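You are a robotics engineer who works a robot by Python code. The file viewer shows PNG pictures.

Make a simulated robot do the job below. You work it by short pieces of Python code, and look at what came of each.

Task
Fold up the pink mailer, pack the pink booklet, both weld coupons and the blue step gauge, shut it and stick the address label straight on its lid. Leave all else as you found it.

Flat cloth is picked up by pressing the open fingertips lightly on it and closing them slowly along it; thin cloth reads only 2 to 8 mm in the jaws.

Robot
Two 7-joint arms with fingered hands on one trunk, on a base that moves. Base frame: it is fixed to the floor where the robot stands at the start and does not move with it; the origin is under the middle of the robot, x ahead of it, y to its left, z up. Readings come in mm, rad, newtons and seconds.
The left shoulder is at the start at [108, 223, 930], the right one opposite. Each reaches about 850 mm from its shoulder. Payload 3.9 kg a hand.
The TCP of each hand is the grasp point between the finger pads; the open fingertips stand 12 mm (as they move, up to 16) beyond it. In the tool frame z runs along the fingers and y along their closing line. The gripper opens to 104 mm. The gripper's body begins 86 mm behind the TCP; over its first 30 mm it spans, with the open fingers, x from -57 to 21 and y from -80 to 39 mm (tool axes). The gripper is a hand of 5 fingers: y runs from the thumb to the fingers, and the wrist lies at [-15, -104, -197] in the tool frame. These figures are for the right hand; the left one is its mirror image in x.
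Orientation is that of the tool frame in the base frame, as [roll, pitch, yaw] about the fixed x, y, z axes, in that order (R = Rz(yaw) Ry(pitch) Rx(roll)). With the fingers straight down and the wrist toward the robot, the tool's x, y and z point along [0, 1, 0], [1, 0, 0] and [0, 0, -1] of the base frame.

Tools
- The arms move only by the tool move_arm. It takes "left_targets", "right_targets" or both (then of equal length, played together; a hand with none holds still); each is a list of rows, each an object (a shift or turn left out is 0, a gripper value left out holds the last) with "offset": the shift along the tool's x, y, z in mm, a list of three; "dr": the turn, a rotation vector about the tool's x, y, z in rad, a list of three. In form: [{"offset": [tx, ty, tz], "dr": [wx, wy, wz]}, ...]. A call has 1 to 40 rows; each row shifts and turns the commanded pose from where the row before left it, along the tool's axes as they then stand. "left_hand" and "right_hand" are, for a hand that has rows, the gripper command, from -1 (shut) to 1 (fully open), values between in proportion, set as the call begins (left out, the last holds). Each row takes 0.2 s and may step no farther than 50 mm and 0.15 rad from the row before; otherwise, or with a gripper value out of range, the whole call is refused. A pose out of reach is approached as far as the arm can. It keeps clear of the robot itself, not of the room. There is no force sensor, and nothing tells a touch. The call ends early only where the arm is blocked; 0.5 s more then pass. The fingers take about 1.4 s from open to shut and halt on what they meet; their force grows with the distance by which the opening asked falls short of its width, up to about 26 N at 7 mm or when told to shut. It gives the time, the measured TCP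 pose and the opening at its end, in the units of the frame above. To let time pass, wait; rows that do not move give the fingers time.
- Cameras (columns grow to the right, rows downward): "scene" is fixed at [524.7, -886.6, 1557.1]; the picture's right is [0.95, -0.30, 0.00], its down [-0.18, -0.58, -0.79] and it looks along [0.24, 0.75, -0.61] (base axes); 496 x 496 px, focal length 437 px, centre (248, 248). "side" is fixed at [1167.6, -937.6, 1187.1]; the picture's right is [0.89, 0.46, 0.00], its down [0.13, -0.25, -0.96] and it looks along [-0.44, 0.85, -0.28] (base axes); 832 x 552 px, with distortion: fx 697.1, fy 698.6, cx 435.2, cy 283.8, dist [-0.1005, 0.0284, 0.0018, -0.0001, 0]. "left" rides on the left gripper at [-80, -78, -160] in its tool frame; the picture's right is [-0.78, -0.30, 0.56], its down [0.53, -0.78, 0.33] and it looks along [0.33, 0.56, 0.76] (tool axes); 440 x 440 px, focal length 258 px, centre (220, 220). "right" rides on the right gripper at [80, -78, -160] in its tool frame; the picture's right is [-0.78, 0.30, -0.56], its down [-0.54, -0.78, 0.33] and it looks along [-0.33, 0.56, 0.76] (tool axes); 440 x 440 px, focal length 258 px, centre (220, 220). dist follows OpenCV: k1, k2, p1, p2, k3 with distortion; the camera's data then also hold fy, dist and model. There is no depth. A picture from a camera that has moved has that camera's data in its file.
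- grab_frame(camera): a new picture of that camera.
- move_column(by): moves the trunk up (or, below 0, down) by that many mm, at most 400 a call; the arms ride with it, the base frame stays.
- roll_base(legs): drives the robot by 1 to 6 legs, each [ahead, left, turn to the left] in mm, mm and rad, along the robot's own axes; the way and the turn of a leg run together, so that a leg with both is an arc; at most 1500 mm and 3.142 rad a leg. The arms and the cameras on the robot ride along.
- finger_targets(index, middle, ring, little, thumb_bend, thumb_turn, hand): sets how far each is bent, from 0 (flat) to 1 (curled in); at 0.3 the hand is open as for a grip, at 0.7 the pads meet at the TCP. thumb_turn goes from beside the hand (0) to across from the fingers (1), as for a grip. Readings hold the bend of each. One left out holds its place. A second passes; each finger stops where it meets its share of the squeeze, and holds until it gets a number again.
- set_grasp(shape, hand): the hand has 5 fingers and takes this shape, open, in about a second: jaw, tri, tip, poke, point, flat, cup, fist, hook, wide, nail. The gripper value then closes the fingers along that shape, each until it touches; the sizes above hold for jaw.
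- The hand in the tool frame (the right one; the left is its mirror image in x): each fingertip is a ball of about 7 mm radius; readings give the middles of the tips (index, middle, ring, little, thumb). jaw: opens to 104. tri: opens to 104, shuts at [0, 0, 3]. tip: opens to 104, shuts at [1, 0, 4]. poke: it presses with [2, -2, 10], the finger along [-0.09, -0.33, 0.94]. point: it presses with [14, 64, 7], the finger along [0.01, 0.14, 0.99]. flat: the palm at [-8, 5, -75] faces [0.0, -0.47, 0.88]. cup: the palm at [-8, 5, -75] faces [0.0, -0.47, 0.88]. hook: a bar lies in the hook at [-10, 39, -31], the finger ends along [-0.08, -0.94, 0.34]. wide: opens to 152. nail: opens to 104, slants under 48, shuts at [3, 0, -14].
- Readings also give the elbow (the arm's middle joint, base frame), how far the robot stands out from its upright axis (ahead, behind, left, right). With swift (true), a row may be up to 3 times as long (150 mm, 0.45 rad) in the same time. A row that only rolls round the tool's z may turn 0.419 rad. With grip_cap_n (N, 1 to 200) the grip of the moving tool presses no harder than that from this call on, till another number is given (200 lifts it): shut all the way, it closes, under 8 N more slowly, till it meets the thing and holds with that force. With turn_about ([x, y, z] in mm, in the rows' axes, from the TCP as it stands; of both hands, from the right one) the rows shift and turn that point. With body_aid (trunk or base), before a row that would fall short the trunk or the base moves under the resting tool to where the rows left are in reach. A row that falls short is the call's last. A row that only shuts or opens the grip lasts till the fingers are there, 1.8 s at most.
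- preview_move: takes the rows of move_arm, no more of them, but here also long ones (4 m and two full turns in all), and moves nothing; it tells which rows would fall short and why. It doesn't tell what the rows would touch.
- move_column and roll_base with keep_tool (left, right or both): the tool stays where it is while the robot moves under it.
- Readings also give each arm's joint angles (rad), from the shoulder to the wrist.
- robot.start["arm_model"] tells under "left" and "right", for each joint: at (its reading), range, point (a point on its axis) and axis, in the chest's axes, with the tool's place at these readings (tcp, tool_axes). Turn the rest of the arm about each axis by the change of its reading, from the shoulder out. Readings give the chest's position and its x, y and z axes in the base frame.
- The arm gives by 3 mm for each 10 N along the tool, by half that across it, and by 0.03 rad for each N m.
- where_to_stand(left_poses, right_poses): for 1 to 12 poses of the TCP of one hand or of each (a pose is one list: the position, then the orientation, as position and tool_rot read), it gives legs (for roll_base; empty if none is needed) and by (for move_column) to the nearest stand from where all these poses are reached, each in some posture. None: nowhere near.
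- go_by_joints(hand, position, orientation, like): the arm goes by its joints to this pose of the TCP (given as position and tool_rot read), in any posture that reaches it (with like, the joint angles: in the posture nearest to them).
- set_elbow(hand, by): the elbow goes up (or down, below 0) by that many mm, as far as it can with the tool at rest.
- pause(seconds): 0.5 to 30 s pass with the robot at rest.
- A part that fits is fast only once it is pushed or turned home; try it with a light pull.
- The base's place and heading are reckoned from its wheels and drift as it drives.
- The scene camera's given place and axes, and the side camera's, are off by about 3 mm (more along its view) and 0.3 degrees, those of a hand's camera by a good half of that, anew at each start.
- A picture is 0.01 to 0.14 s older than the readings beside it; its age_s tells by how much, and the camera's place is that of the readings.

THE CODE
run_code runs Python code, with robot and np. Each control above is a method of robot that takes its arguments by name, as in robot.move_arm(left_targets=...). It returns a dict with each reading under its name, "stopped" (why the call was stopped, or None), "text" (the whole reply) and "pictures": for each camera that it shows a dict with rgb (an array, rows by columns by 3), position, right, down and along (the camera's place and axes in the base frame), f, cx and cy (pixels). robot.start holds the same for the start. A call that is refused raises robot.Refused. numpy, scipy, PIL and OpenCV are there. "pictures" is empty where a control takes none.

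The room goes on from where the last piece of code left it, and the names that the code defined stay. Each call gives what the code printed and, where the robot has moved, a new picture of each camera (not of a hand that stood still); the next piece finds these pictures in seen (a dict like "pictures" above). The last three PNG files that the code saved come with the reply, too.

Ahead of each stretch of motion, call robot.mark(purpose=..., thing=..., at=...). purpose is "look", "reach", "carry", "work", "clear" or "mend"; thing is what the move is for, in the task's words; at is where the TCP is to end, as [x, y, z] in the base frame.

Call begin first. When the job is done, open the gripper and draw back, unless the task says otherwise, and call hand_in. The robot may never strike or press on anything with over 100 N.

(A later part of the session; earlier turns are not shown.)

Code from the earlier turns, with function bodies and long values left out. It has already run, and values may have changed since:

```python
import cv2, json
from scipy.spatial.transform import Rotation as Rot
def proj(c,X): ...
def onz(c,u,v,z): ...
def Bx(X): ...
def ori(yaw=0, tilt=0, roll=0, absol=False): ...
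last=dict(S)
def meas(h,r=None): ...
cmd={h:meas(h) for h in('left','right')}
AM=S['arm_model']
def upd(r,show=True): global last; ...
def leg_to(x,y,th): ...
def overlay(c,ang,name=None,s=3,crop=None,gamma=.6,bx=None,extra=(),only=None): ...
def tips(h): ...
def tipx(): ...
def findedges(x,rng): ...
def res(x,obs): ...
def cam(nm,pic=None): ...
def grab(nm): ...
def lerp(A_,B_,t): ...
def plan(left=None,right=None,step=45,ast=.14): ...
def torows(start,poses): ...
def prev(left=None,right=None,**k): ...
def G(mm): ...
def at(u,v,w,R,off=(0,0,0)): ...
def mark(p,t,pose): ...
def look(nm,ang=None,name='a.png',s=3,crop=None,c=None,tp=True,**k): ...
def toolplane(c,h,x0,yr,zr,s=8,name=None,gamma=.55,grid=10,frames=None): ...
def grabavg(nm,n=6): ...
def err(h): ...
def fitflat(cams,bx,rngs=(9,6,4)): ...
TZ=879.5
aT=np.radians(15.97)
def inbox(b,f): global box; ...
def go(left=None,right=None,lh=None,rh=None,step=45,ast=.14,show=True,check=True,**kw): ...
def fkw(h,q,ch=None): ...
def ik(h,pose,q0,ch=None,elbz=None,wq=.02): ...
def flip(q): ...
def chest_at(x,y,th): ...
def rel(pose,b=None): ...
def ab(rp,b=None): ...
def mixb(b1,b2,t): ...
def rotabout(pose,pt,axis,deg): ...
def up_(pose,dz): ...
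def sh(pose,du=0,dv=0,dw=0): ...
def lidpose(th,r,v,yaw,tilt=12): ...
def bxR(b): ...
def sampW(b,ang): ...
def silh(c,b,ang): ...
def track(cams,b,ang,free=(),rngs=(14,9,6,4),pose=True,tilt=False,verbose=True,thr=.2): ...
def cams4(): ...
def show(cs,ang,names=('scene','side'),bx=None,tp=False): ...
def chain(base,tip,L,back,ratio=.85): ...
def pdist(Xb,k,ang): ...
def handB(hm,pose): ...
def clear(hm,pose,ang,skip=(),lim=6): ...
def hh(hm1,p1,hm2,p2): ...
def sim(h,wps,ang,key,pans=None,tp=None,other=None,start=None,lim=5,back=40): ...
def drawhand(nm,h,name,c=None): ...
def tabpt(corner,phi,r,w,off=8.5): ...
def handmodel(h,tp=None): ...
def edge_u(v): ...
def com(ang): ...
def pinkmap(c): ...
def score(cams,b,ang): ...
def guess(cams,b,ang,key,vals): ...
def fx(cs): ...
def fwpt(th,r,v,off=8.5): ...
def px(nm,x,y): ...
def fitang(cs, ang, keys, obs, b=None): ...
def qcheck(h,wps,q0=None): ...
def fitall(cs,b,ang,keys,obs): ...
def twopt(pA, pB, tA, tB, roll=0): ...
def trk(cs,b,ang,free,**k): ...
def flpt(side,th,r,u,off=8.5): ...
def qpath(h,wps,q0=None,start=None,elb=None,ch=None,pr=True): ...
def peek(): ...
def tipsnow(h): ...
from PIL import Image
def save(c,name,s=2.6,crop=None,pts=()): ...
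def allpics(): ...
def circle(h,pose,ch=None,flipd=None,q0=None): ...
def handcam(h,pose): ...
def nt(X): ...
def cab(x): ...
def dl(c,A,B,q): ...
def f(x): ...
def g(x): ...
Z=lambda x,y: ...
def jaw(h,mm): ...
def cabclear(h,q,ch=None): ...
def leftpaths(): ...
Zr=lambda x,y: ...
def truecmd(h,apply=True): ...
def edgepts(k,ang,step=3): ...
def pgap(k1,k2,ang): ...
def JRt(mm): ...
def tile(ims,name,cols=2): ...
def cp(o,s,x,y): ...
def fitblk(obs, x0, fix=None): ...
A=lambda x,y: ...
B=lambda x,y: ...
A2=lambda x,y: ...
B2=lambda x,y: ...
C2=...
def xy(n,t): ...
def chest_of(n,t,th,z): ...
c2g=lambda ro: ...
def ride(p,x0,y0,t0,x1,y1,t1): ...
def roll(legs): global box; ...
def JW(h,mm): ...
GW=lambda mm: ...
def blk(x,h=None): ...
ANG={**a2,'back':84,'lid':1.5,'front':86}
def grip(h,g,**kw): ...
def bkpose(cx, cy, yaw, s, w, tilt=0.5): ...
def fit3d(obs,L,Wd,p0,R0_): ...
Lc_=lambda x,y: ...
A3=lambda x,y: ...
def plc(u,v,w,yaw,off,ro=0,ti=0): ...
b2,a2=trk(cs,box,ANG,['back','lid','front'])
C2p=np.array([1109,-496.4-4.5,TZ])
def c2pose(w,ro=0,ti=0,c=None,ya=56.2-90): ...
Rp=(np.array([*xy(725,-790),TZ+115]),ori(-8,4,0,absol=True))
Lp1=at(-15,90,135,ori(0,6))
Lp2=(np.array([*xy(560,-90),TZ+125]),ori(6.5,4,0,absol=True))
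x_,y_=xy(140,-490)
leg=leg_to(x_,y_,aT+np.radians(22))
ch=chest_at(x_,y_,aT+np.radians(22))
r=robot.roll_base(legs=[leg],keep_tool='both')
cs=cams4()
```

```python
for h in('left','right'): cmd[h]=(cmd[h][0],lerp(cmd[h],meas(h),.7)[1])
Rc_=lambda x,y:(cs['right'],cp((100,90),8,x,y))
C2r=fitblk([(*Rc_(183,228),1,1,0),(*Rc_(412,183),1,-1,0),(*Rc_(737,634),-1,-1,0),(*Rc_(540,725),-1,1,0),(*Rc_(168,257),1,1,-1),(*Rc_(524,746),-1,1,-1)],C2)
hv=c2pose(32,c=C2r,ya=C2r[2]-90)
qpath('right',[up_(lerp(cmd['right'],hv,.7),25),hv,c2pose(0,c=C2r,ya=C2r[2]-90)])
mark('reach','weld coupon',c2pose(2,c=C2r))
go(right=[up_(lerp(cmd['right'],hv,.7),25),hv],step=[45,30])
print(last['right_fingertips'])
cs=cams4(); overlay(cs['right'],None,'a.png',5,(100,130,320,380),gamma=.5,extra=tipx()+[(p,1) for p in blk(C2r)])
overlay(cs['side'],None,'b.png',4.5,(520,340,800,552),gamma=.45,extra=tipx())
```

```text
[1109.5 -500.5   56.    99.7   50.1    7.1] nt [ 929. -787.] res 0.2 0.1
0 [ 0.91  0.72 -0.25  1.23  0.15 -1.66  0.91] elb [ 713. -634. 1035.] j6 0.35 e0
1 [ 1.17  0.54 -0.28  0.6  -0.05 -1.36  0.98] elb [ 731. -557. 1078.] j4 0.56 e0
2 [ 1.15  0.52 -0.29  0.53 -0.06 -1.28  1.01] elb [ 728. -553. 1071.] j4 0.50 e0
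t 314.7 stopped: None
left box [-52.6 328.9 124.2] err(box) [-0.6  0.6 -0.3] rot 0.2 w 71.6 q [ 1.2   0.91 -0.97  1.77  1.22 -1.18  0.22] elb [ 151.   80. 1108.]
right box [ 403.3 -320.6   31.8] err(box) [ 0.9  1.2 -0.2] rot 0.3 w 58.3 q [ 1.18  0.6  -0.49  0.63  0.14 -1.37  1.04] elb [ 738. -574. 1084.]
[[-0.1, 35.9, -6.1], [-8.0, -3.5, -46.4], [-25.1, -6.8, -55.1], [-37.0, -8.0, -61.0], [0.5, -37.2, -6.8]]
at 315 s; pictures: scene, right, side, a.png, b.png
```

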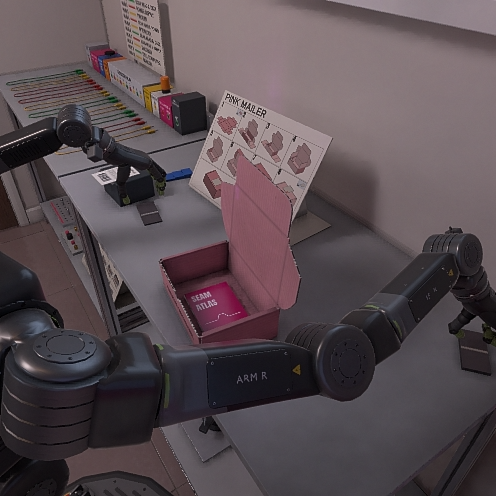

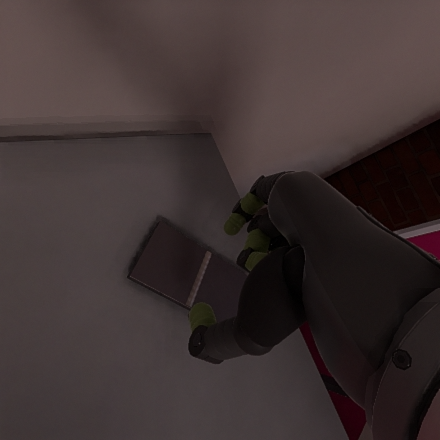

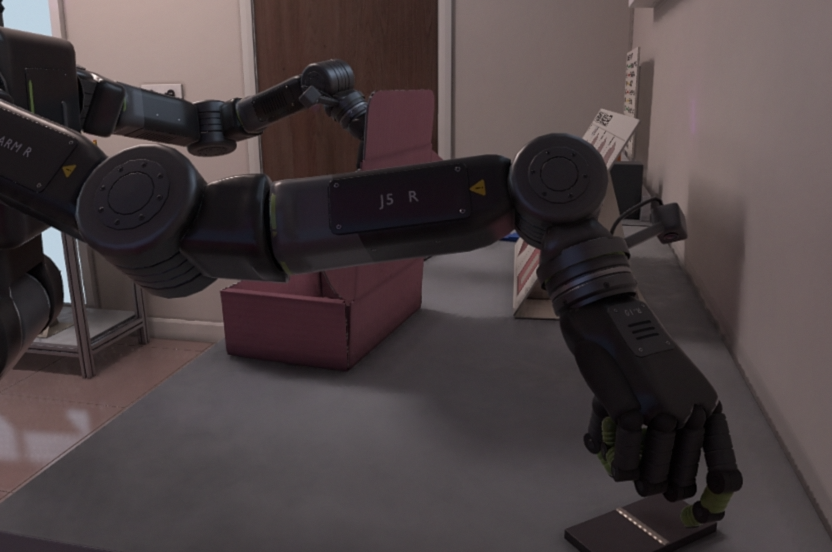

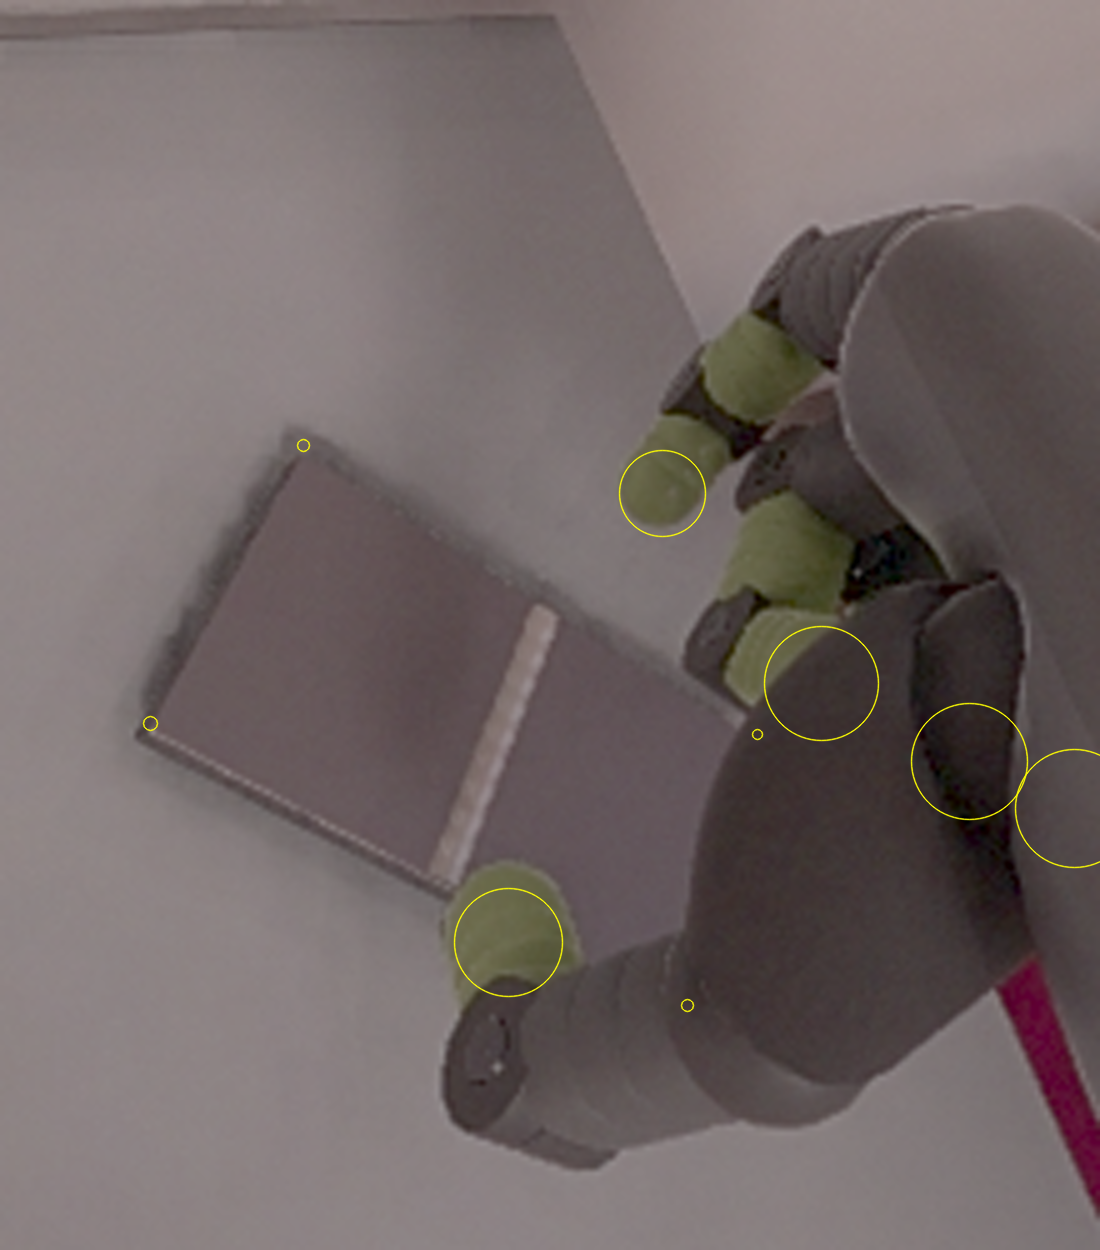

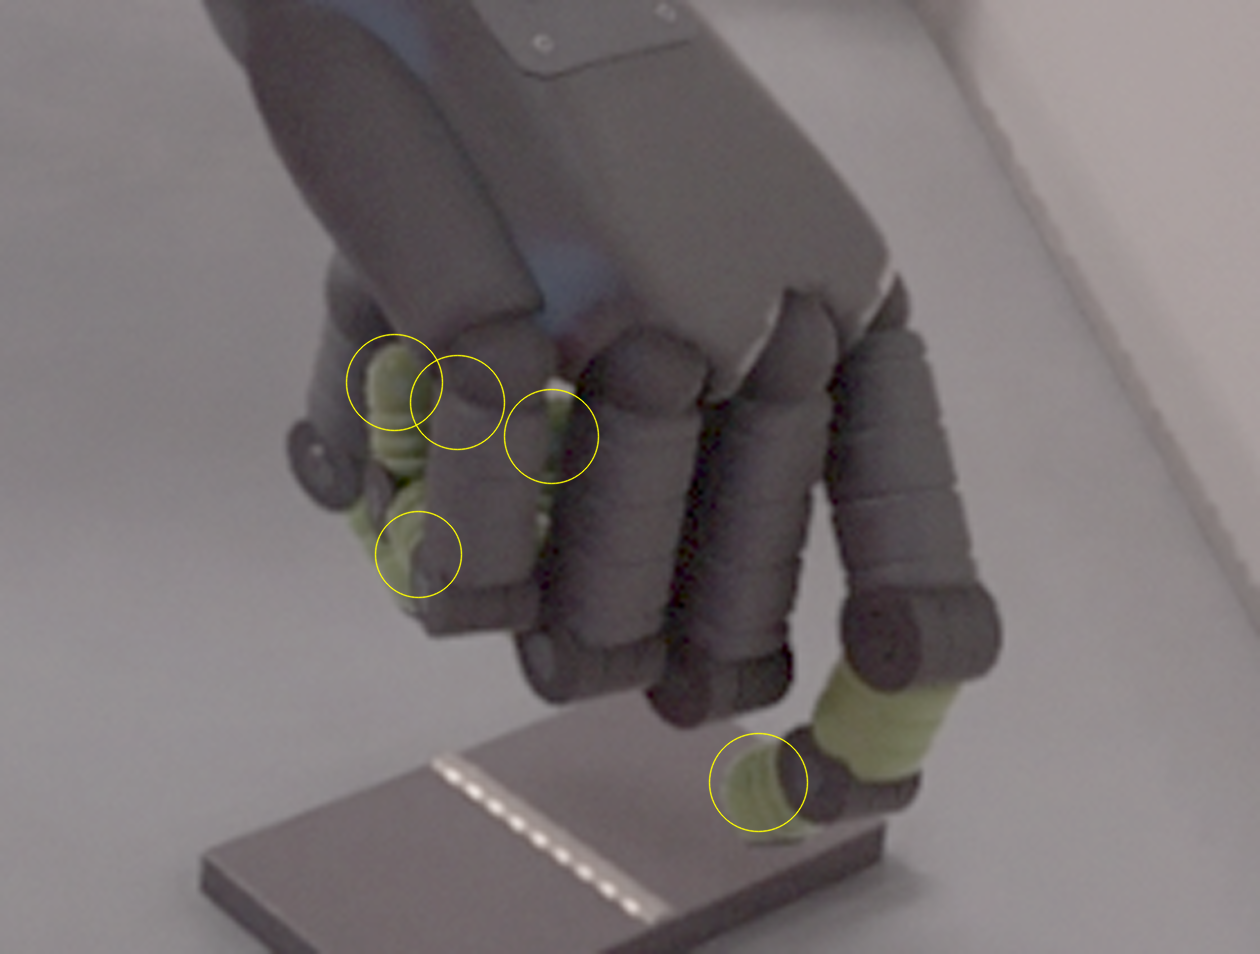

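```python
Rc_=lambda x,y:(cs['right'],cp((100,130),5,x,y))
C2n=fitblk([(*Rc_(150,730),1,1,0),(*Rc_(305,448),1,-1,0),(*Rc_(545,606),0,-1,0),(*Rc_(443,884),0,1,0),(*Rc_(136,738),1,1,-1)],C2r,fix={3:99.7,5:7.1})
gC=c2pose(0.5,c=C2n,ya=C2r[2]-90)
go(right=[up_(gC,12),gC],step=[20,6])
print((tips('right')[[0,4],2]-TZ).round(1))
cs=cams4(); overlay(cs['right'],None,'a.png',5,(100,130,320,380),gamma=.5,extra=tipx())
overlay(cs['side'],None,'b.png',6,(540,400,760,552),gamma=.45)
```

```text
[1108.5 -500.6   56.    99.7   50.3    7.1] nt [ 928. -786.] res 0.6 0.25
t 315.8 stopped: None
left box [-52.3 328.3 123.4] err(box) [-0.3 -0.  -1.1] rot 0.4 w 71.6 q [ 1.2   0.91 -0.98  1.77  1.22 -1.18  0.22] elb [ 150.   74. 1106.]
right box [ 403.1 -322.1    3. ] err(box) [ 1.7 -0.4  2.5] rot 0.3 w 58.2 q [ 1.15  0.58 -0.48  0.58  0.13 -1.3   1.07] elb [ 732. -568. 1074.]
[9.1 9.8]
at 316 s; pictures: scene, right, side, a.png, b.png
```

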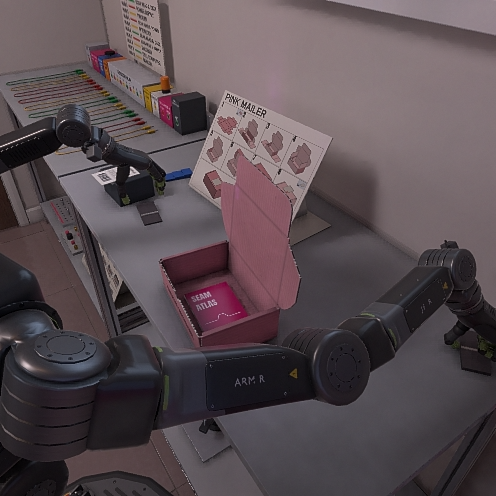

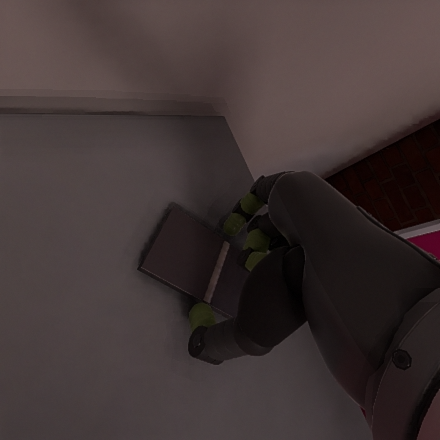

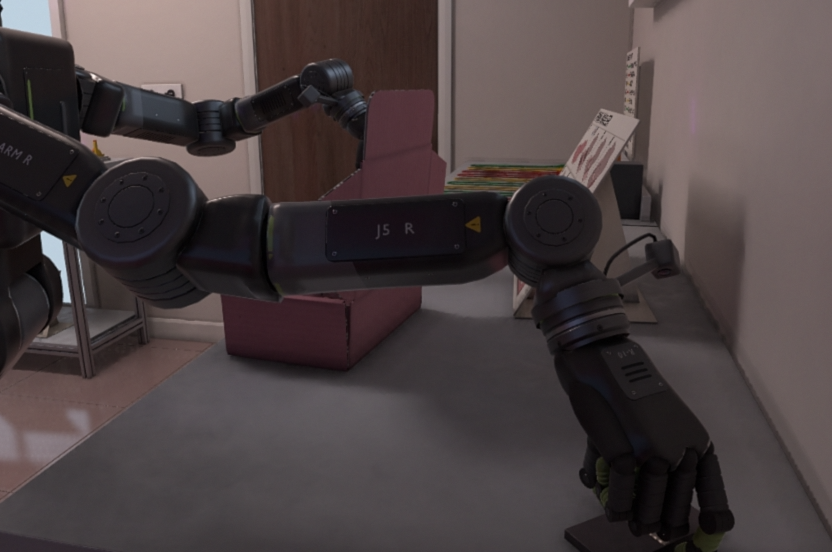

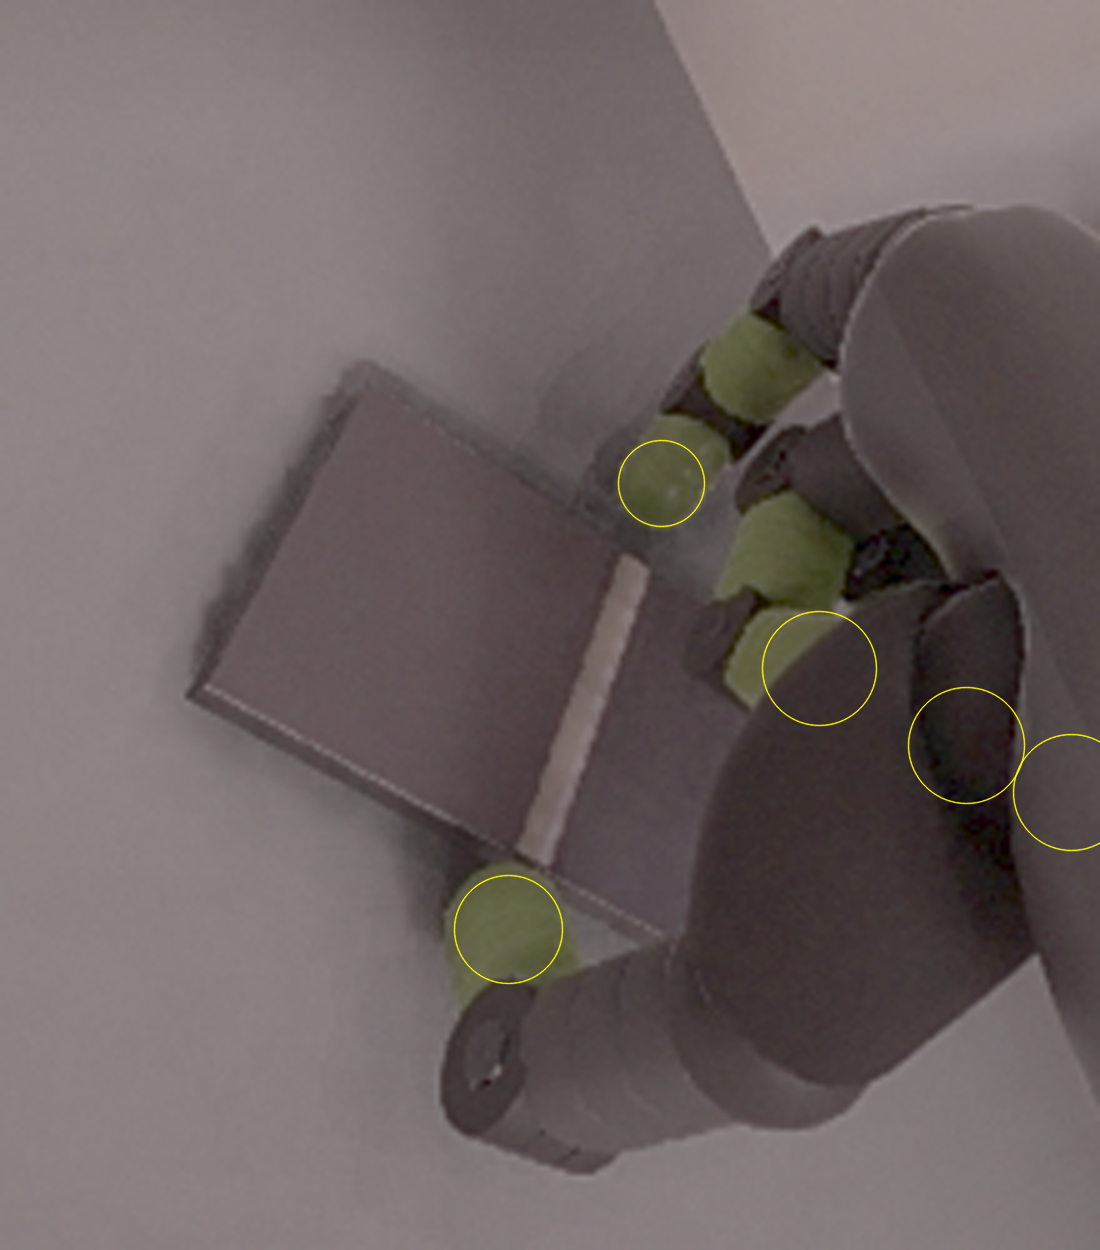

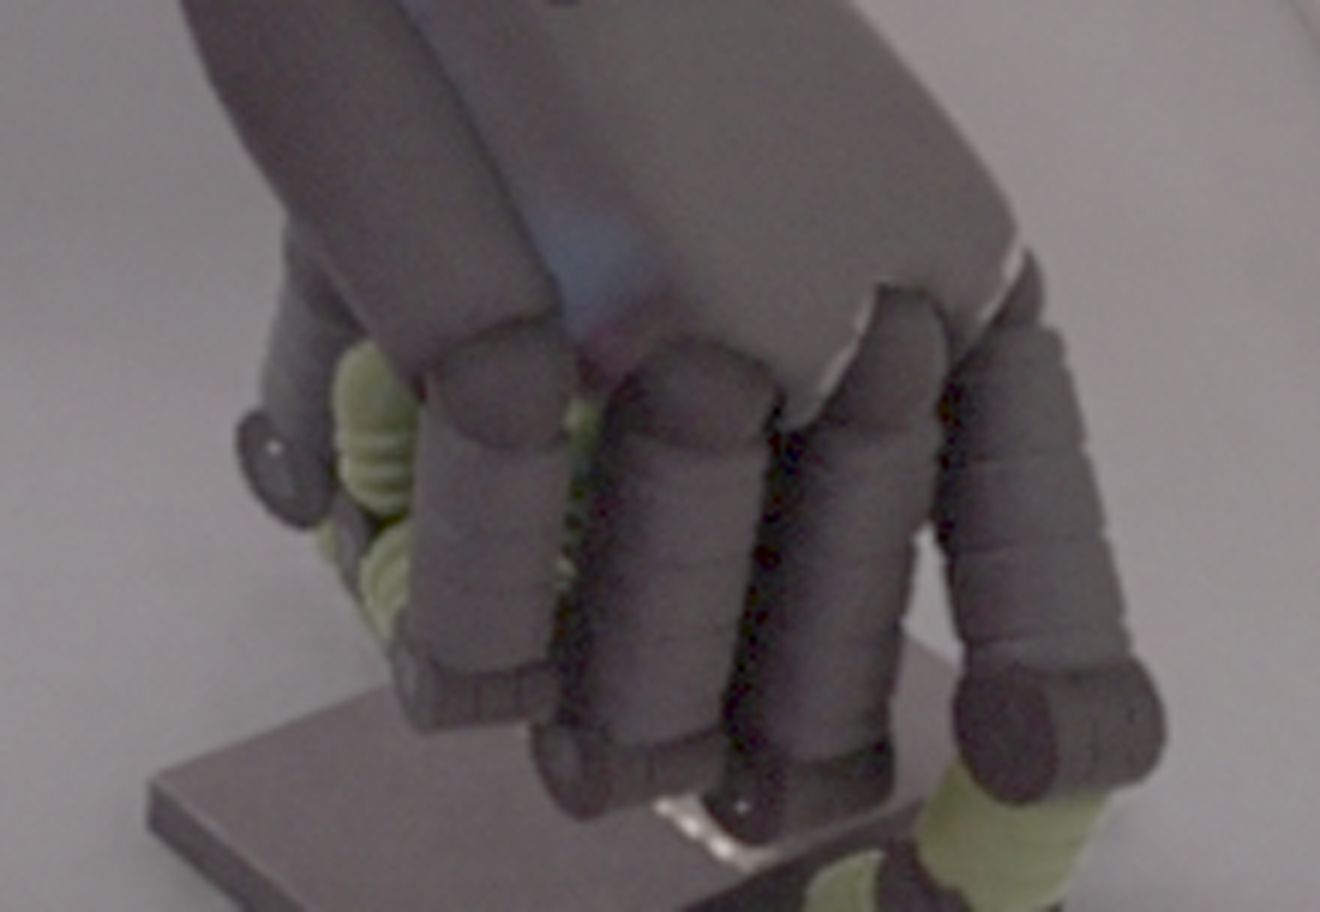

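```python
import inspect
cs=cams4()
show(cs,None,('right','side','scene'),tp=True)
print({k:v for k,v in last.items() if k not in ('text','pictures')})
print(robot.start['text'][:3000])
```

```text
{'stopped': None, 'time_s': 315.8, 'left_position': [559.0, 70.7, 1002.9], 'left_tool_rot': [3.072, 0.002, 1.7], 'left_width': 71.6, 'left_shape': 'jaw', 'left_bend': [0.43, 0.43, 0.43, 0.43, 0.42, 0.99], 'left_fingertips': [[-5.4, 41.6, 4.0], [11.4, 42.0, 4.0], [27.3, 43.7, 0.3], [42.7, 45.3, -12.4], [0.0, -43.0, 3.1]], 'left_joint angles': [1.197, 0.908, -0.976, 1.772, 1.22, -1.178, 0.225], 'left_elbow': [150.0, 73.8, 1106.3], 'right_position': [1110.3, -500.7, 882.5], 'right_tool_rot': [3.141, 0.002, 0.983], 'right_width': 58.2, 'right_shape': 'nail', 'right_bend': [0.52, 0.93, 0.95, 0.96, 0.38, 1.0], 'right_fingertips': [[-0.1, 35.9, -6.1], [-8.0, -3.5, -46.4], [-25.1, -6.8, -55.1], [-37.0, -8.0, -61.0], [0.5, -37.2, -6.8]], 'right_joint angles': [1.148, 0.583, -0.485, 0.585, 0.129, -1.304, 1.068], 'right_elbow': [731.9, -568.2, 1074.0], 'trunk travel left (down, up)': [-297.0, 95.0], 'robot x, y, heading': [268.1, -431.1, 0.677], 'stands out': [650.0, 369.0, 550.0, 642.0], 'chest position': [254.6, -443.4, 1182.5], 'chest axes': [[0.7826, 0.6215, -0.0352], [-0.6219, 0.7831, -0.0002], [0.0275, 0.022, 0.9994]], "left joints allow a turn about the tool's z of": [3.316, -2.443], "right joints allow a turn about the tool's z of": [0.175, -1.222], 'right hand out of reach, approached as far as the arm can': 'row 7 (row 7: joint 4 at its end (1 is at the shoulder); short by 8.0 mm and 0.017 rad)', 'stopped in row 3 (right hand)': 'the arm was blocked; the commanded pose is now the measured one'}
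time_s: 0.0
left_position: [492.6, 260.2, 1159.9]
left_tool_rot: [-3.14, -0.001, 1.571]
left_width: 103.8
left_shape: jaw
left_bend: [0.3, 0.3, 0.3, 0.3, 0.3, 0.97]
left_fingertips: [[-5.9, 58.4, 2.5], [11.5, 59.3, 3.4], [27.8, 59.3, 0.6], [43.1, 56.7, -19.4], [-0.7, -59.4, 2.1]]
left_joint angles: [2.728, 0.731, -1.248, 1.372, 1.606, -2.012, 0.668]
left_elbow: [281.0, 426.8, 1119.1]
right_position: [452.4, -113.5, 1131.1]
right_tool_rot: [-3.14, 0.001, 1.572]
right_width: 103.6
right_shape: jaw
right_bend: [0.3, 0.3, 0.3, 0.3, 0.3, 0.97]
right_fingertips: [[5.9, 58.7, 2.7], [-10.7, 59.0, 3.0], [-28.4, 59.4, -0.8], [-43.0, 57.2, -18.8], [-0.1, -59.4, 2.1]]
right_joint angles: [2.7, 0.503, -1.19, 1.567, -1.447, 2.012, -2.028]
right_elbow: [315.1, -366.4, 1143.8]
trunk travel left (down, up): [-75.0, 316.0]
robot x, y, heading: [2.7, 1.0, 0.002]
stands out: [568.0, 452.0, 503.0, 440.0]
chest position: [74.1, -0.2, 943.5]
chest axes: [[0.9375, -0.0002, -0.3479], [0.0, 1.0, -0.0006], [0.3479, 0.0006, 0.9375]]
at 316 s; pictures: a.png, b.png, c.png
```

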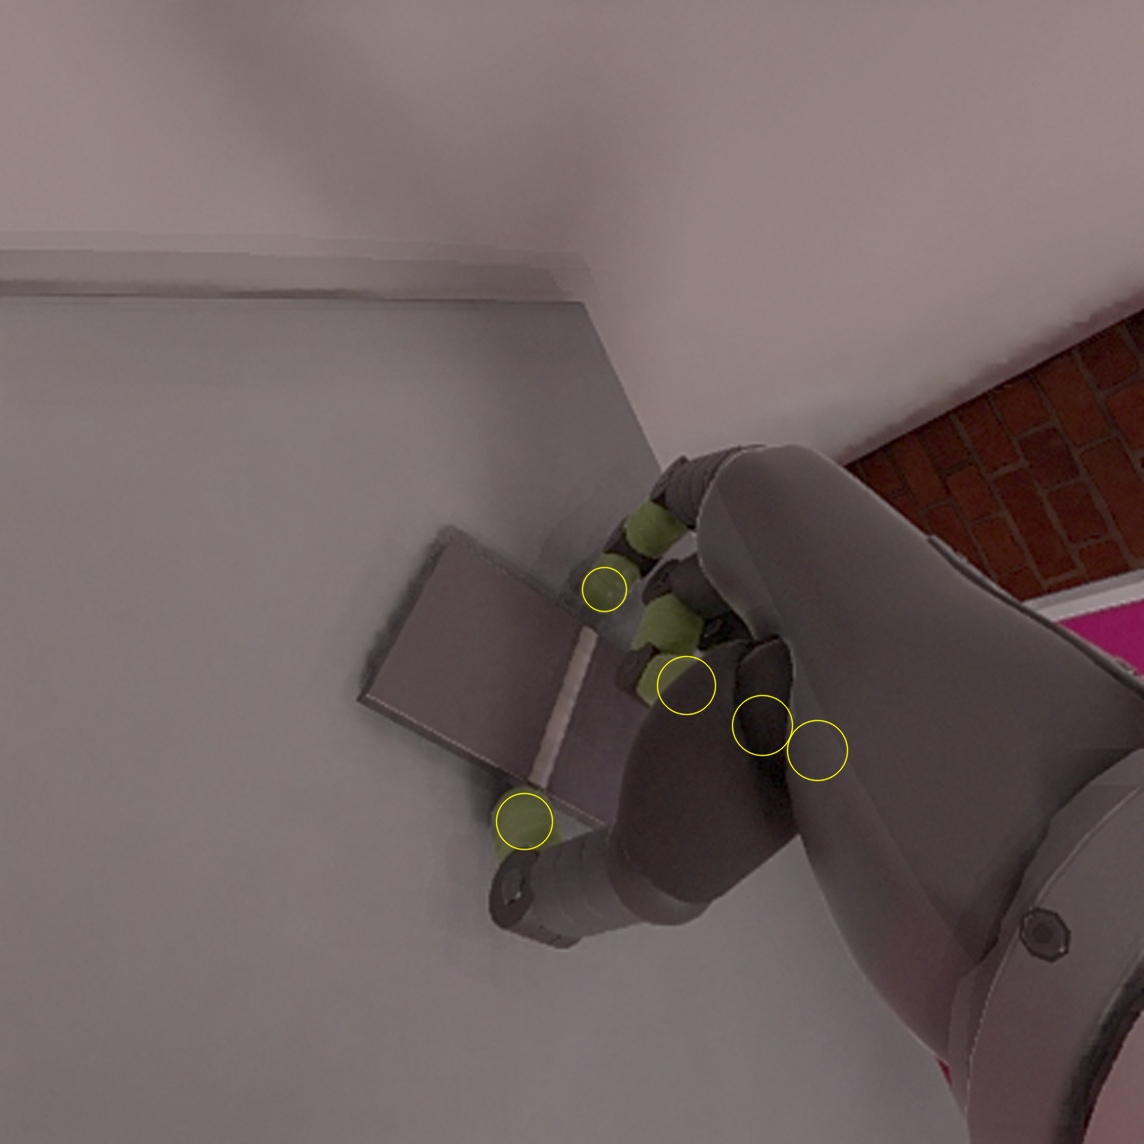

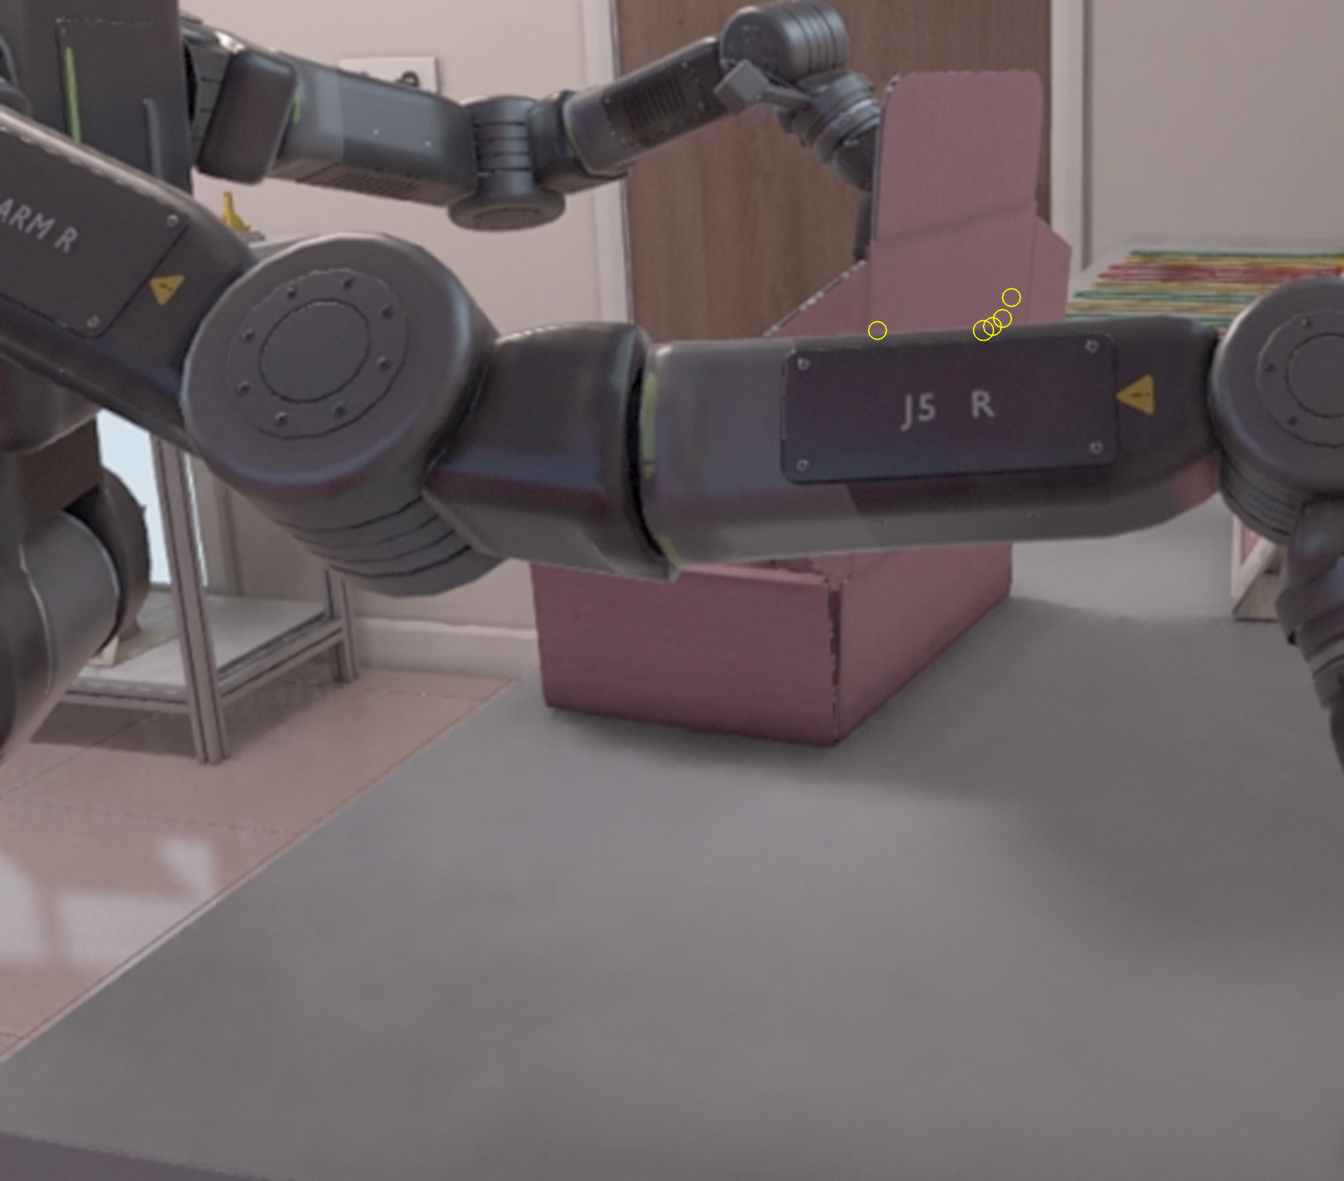

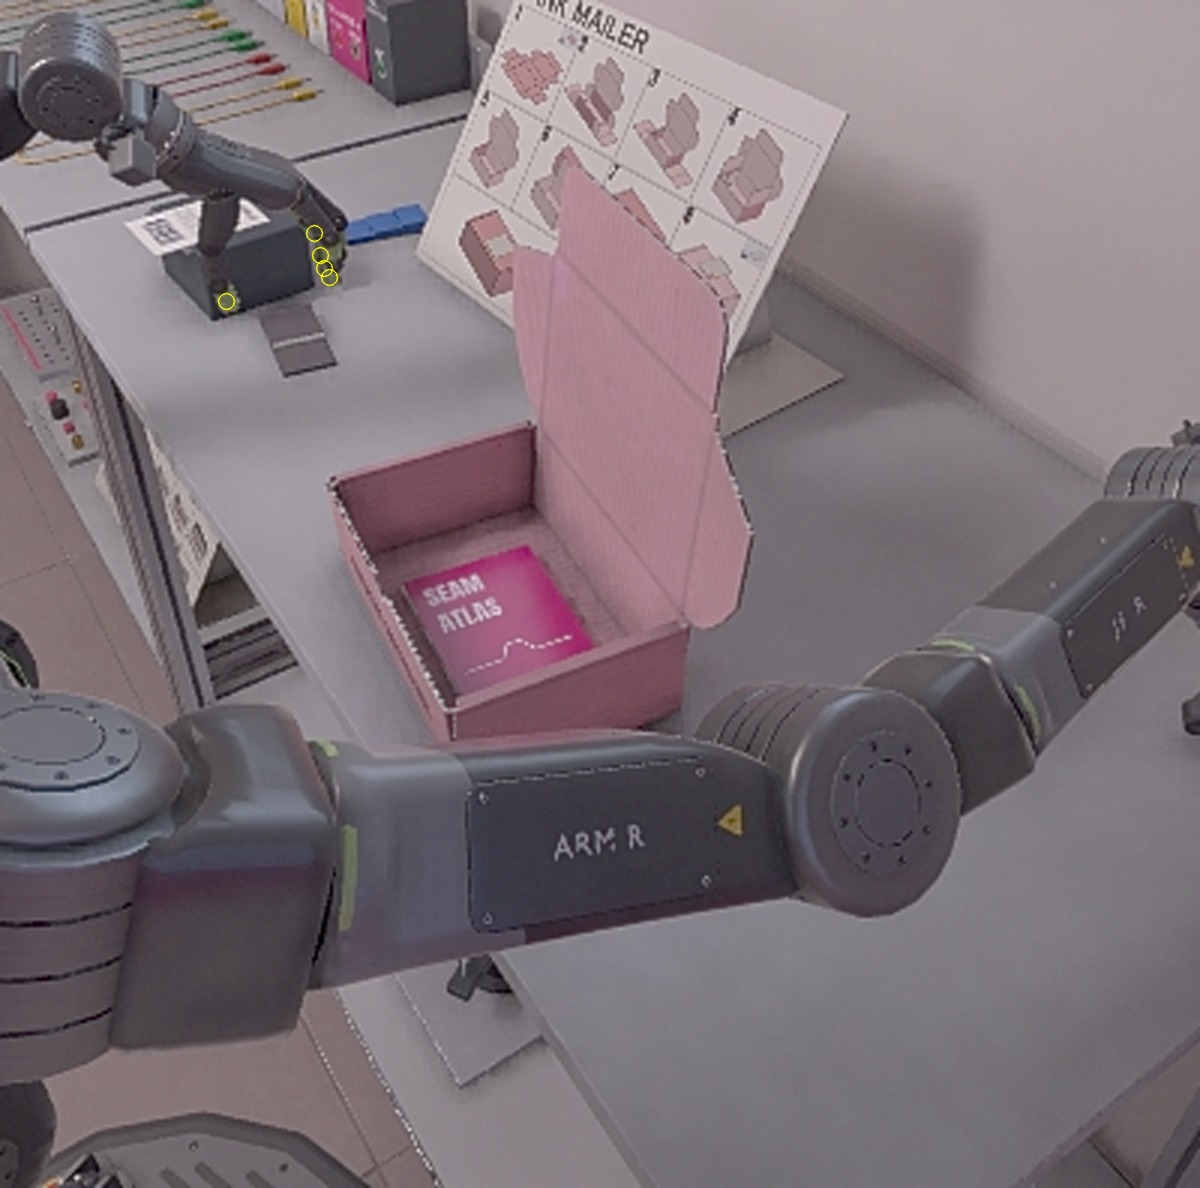

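```python
mark('reach','weld coupon',gC)
r=grip('right',-1,grip_cap_n=12)
print(last['right_fingertips'])
cs={'right':grab('right'),'side':grab('side')}
overlay(cs['right'],None,'a.png',5,(110,170,310,370),extra=tipx())
overlay(cs['side'],None,'b.png',4,(520,280,832,552),extra=tipx())
```

```text
t 318.2 stopped: None
left box [-51.8 328.2 123.9] err(box) [ 0.2 -0.1 -0.6] rot 0.4 w 71.6 q [ 1.2   0.91 -0.98  1.77  1.22 -1.18  0.22] elb [ 150.   74. 1106.]
right box [ 402.4 -321.2    1.3] err(box) [1.  0.6 0.8] rot 0.3 w 12.4 q [ 1.14  0.58 -0.48  0.6   0.13 -1.31  1.07] elb [ 732. -570. 1072.]
[[413.0, -326.0, 15.7], [394.1, -324.3, 50.1], [380.4, -335.0, 57.0], [371.5, -342.9, 62.4], [391.8, -307.7, 16.7]] [0.74, 0.94, 0.96, 0.96, 0.5, 1.0]
[[3.6, 11.1, -14.4], [-8.0, -3.9, -48.8], [-25.2, -6.8, -55.7], [-37.0, -8.0, -61.0], [2.7, -16.9, -15.4]]
at 318 s; pictures: scene, right, side, a.png, b.png
```

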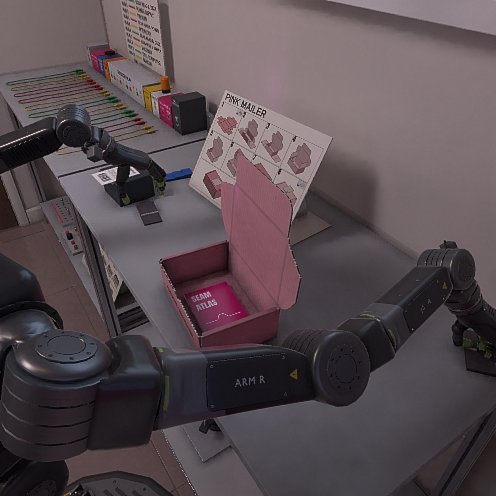

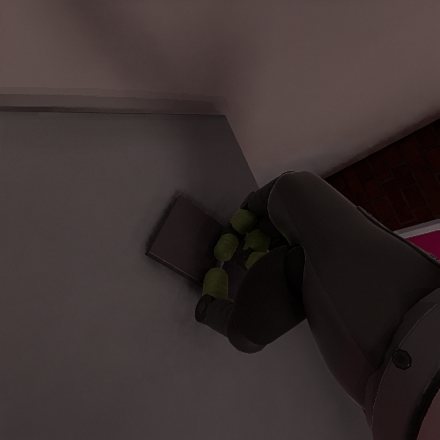

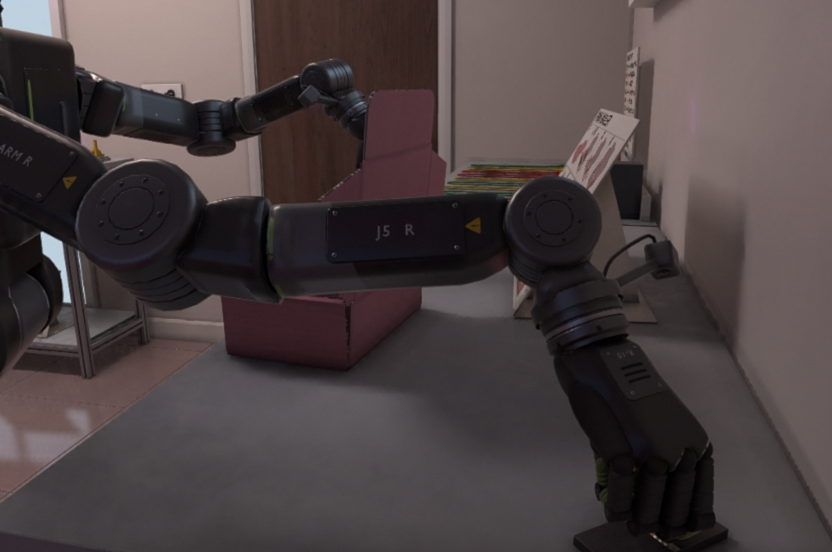

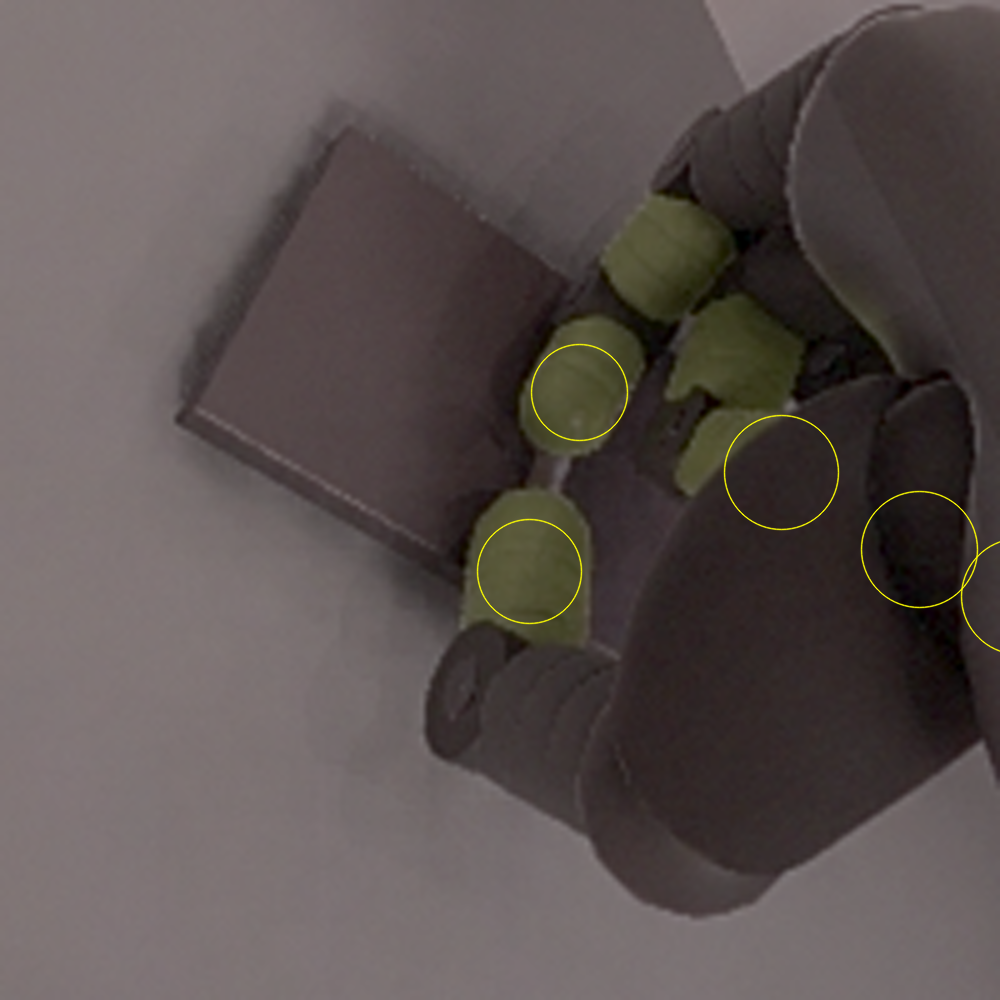

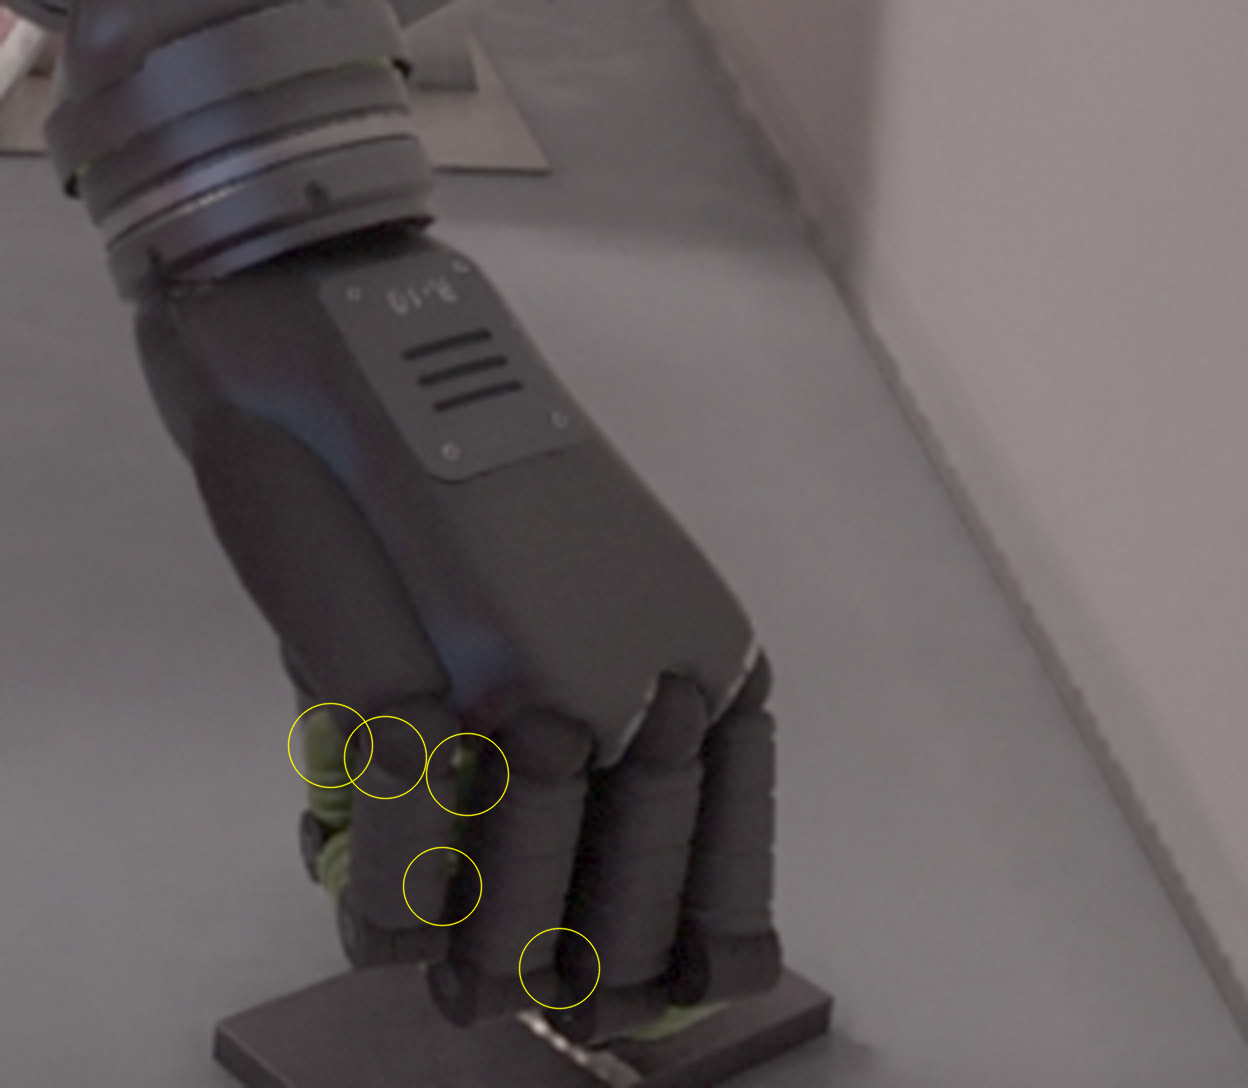

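```python
cr=cs['right']; cS=cs['side']
obs=[(cr,cp((110,170),5,348,128),1,1,0),(cr,cp((110,170),5,190,405),1,-1,0),(cr,cp((110,170),5,177,421),1,-1,-1)]
for o in obs: print(onz(o[0],*o[1],TZ+(7.1 if o[4]==0 else 0)).round(1))
print(blk(C2n).round(1))
for uv in [(217,1028),(832,998),(783,968)]:
    print(onz(cS,*cp((520,280),4,*uv),TZ+7.1).round(1))
print(proj(cr,blk(C2n)).round(1))
im=overlay(cr,None,None,5,(110,170,310,370))
uv=(proj(cr,blk(C2n))-[110,170]+.5)*5
cv2.polylines(im,[np.round(uv).astype(np.int32)],True,(0,255,0),1)
Image.fromarray(im).save('a.png')
```

```text
[1164.  -477.1  886.6]
[1123.9 -448.8  886.6]
[1123.5 -449.5  879.5]
[[1101.5 -556.   886.6]
 [1157.3 -473.4  886.6]
 [1115.6 -445.2  886.6]
 [1059.8 -527.9  886.6]]
[1068.8 -533.8  886.6]
[1165.3 -478.6  886.6]
[1156.3 -473.   886.6]
[[273.4 269.1]
 [175.9 203.3]
 [143.5 264.2]
 [261.  329. ]]
at 318 s; pictures: a.png
```

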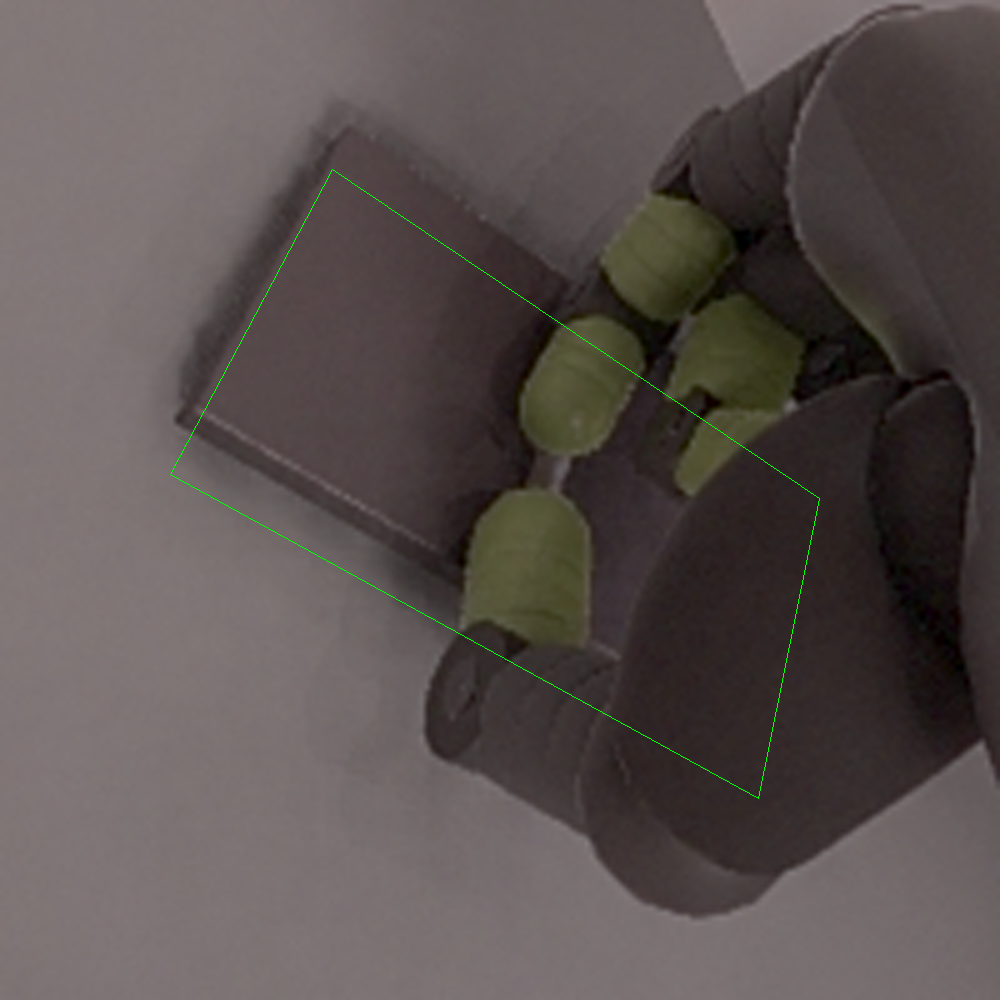

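```python
C2n=C2n.copy(); C2n[0]=1116.0; C2n[1]=-504.3; C2n[2]=55.2
p1=c2pose(26,c=C2n,ya=-34.6)
mark('mend','weld coupon',c2pose(10,c=C2n,ya=-34.6))
go(right=[up_(cmd['right'],10),p1],show=False)
r=robot.set_grasp(shape='tri',hand='right'); upd(r)
print(last['right_fingertips'])
go(right=[c2pose(22,c=C2n,ya=-34.6),c2pose(18,c=C2n,ya=-34.6)],rh=G(62))
print(last['right_fingertips'],(tips('right')[:,2]-TZ).round(1))
cs={'right':grab('right'),'side':grab('side')}
overlay(cs['right'],None,'a.png',5,(110,170,310,370),extra=tipx()+[(x,1) for x in blk(C2n)])
overlay(cs['side'],None,'b.png',4,(520,280,832,552),extra=tipx())
```

```text
t 320.3 stopped: None
left box [-51.7 328.2 123.9] err(box) [ 0.3 -0.1 -0.6] rot 0.4 w 71.6 q [ 1.2   0.91 -0.97  1.77  1.22 -1.18  0.22] elb [ 150.   74. 1106.]
right box [ 409.3 -324.7   28.9] err(box) [1.1 1.9 2.9] rot 0.2 w 97.9 q [ 1.22  0.58 -0.48  0.54  0.12 -1.32  1.04] elb [ 737. -565. 1092.]
[[7.7, 55.9, 4.3], [-10.4, 55.9, 4.9], [-25.1, -7.2, -56.9], [-35.7, -8.3, -62.4], [1.3, -56.4, 2.9]]
t 321.3 stopped: None
left box [-51.7 328.1 123.9] err(box) [ 0.3 -0.2 -0.6] rot 0.4 w 71.6 q [ 1.2   0.91 -0.97  1.77  1.22 -1.18  0.22] elb [ 150.   74. 1106.]
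right box [ 409.9 -324.3   20. ] err(box) [1.7 2.3 2. ] rot 0.2 w 67.4 q [ 1.2   0.58 -0.48  0.54  0.12 -1.31  1.05] elb [ 734. -560. 1089.]
[[9.7, 41.1, 3.7], [-9.0, 40.9, 4.3], [-25.4, -7.2, -55.0], [-37.0, -7.4, -62.4], [-0.5, -38.4, 3.4]] [16.4 15.8 75.  82.4 16.5]
at 321 s; pictures: scene, right, side, a.png, b.png
```

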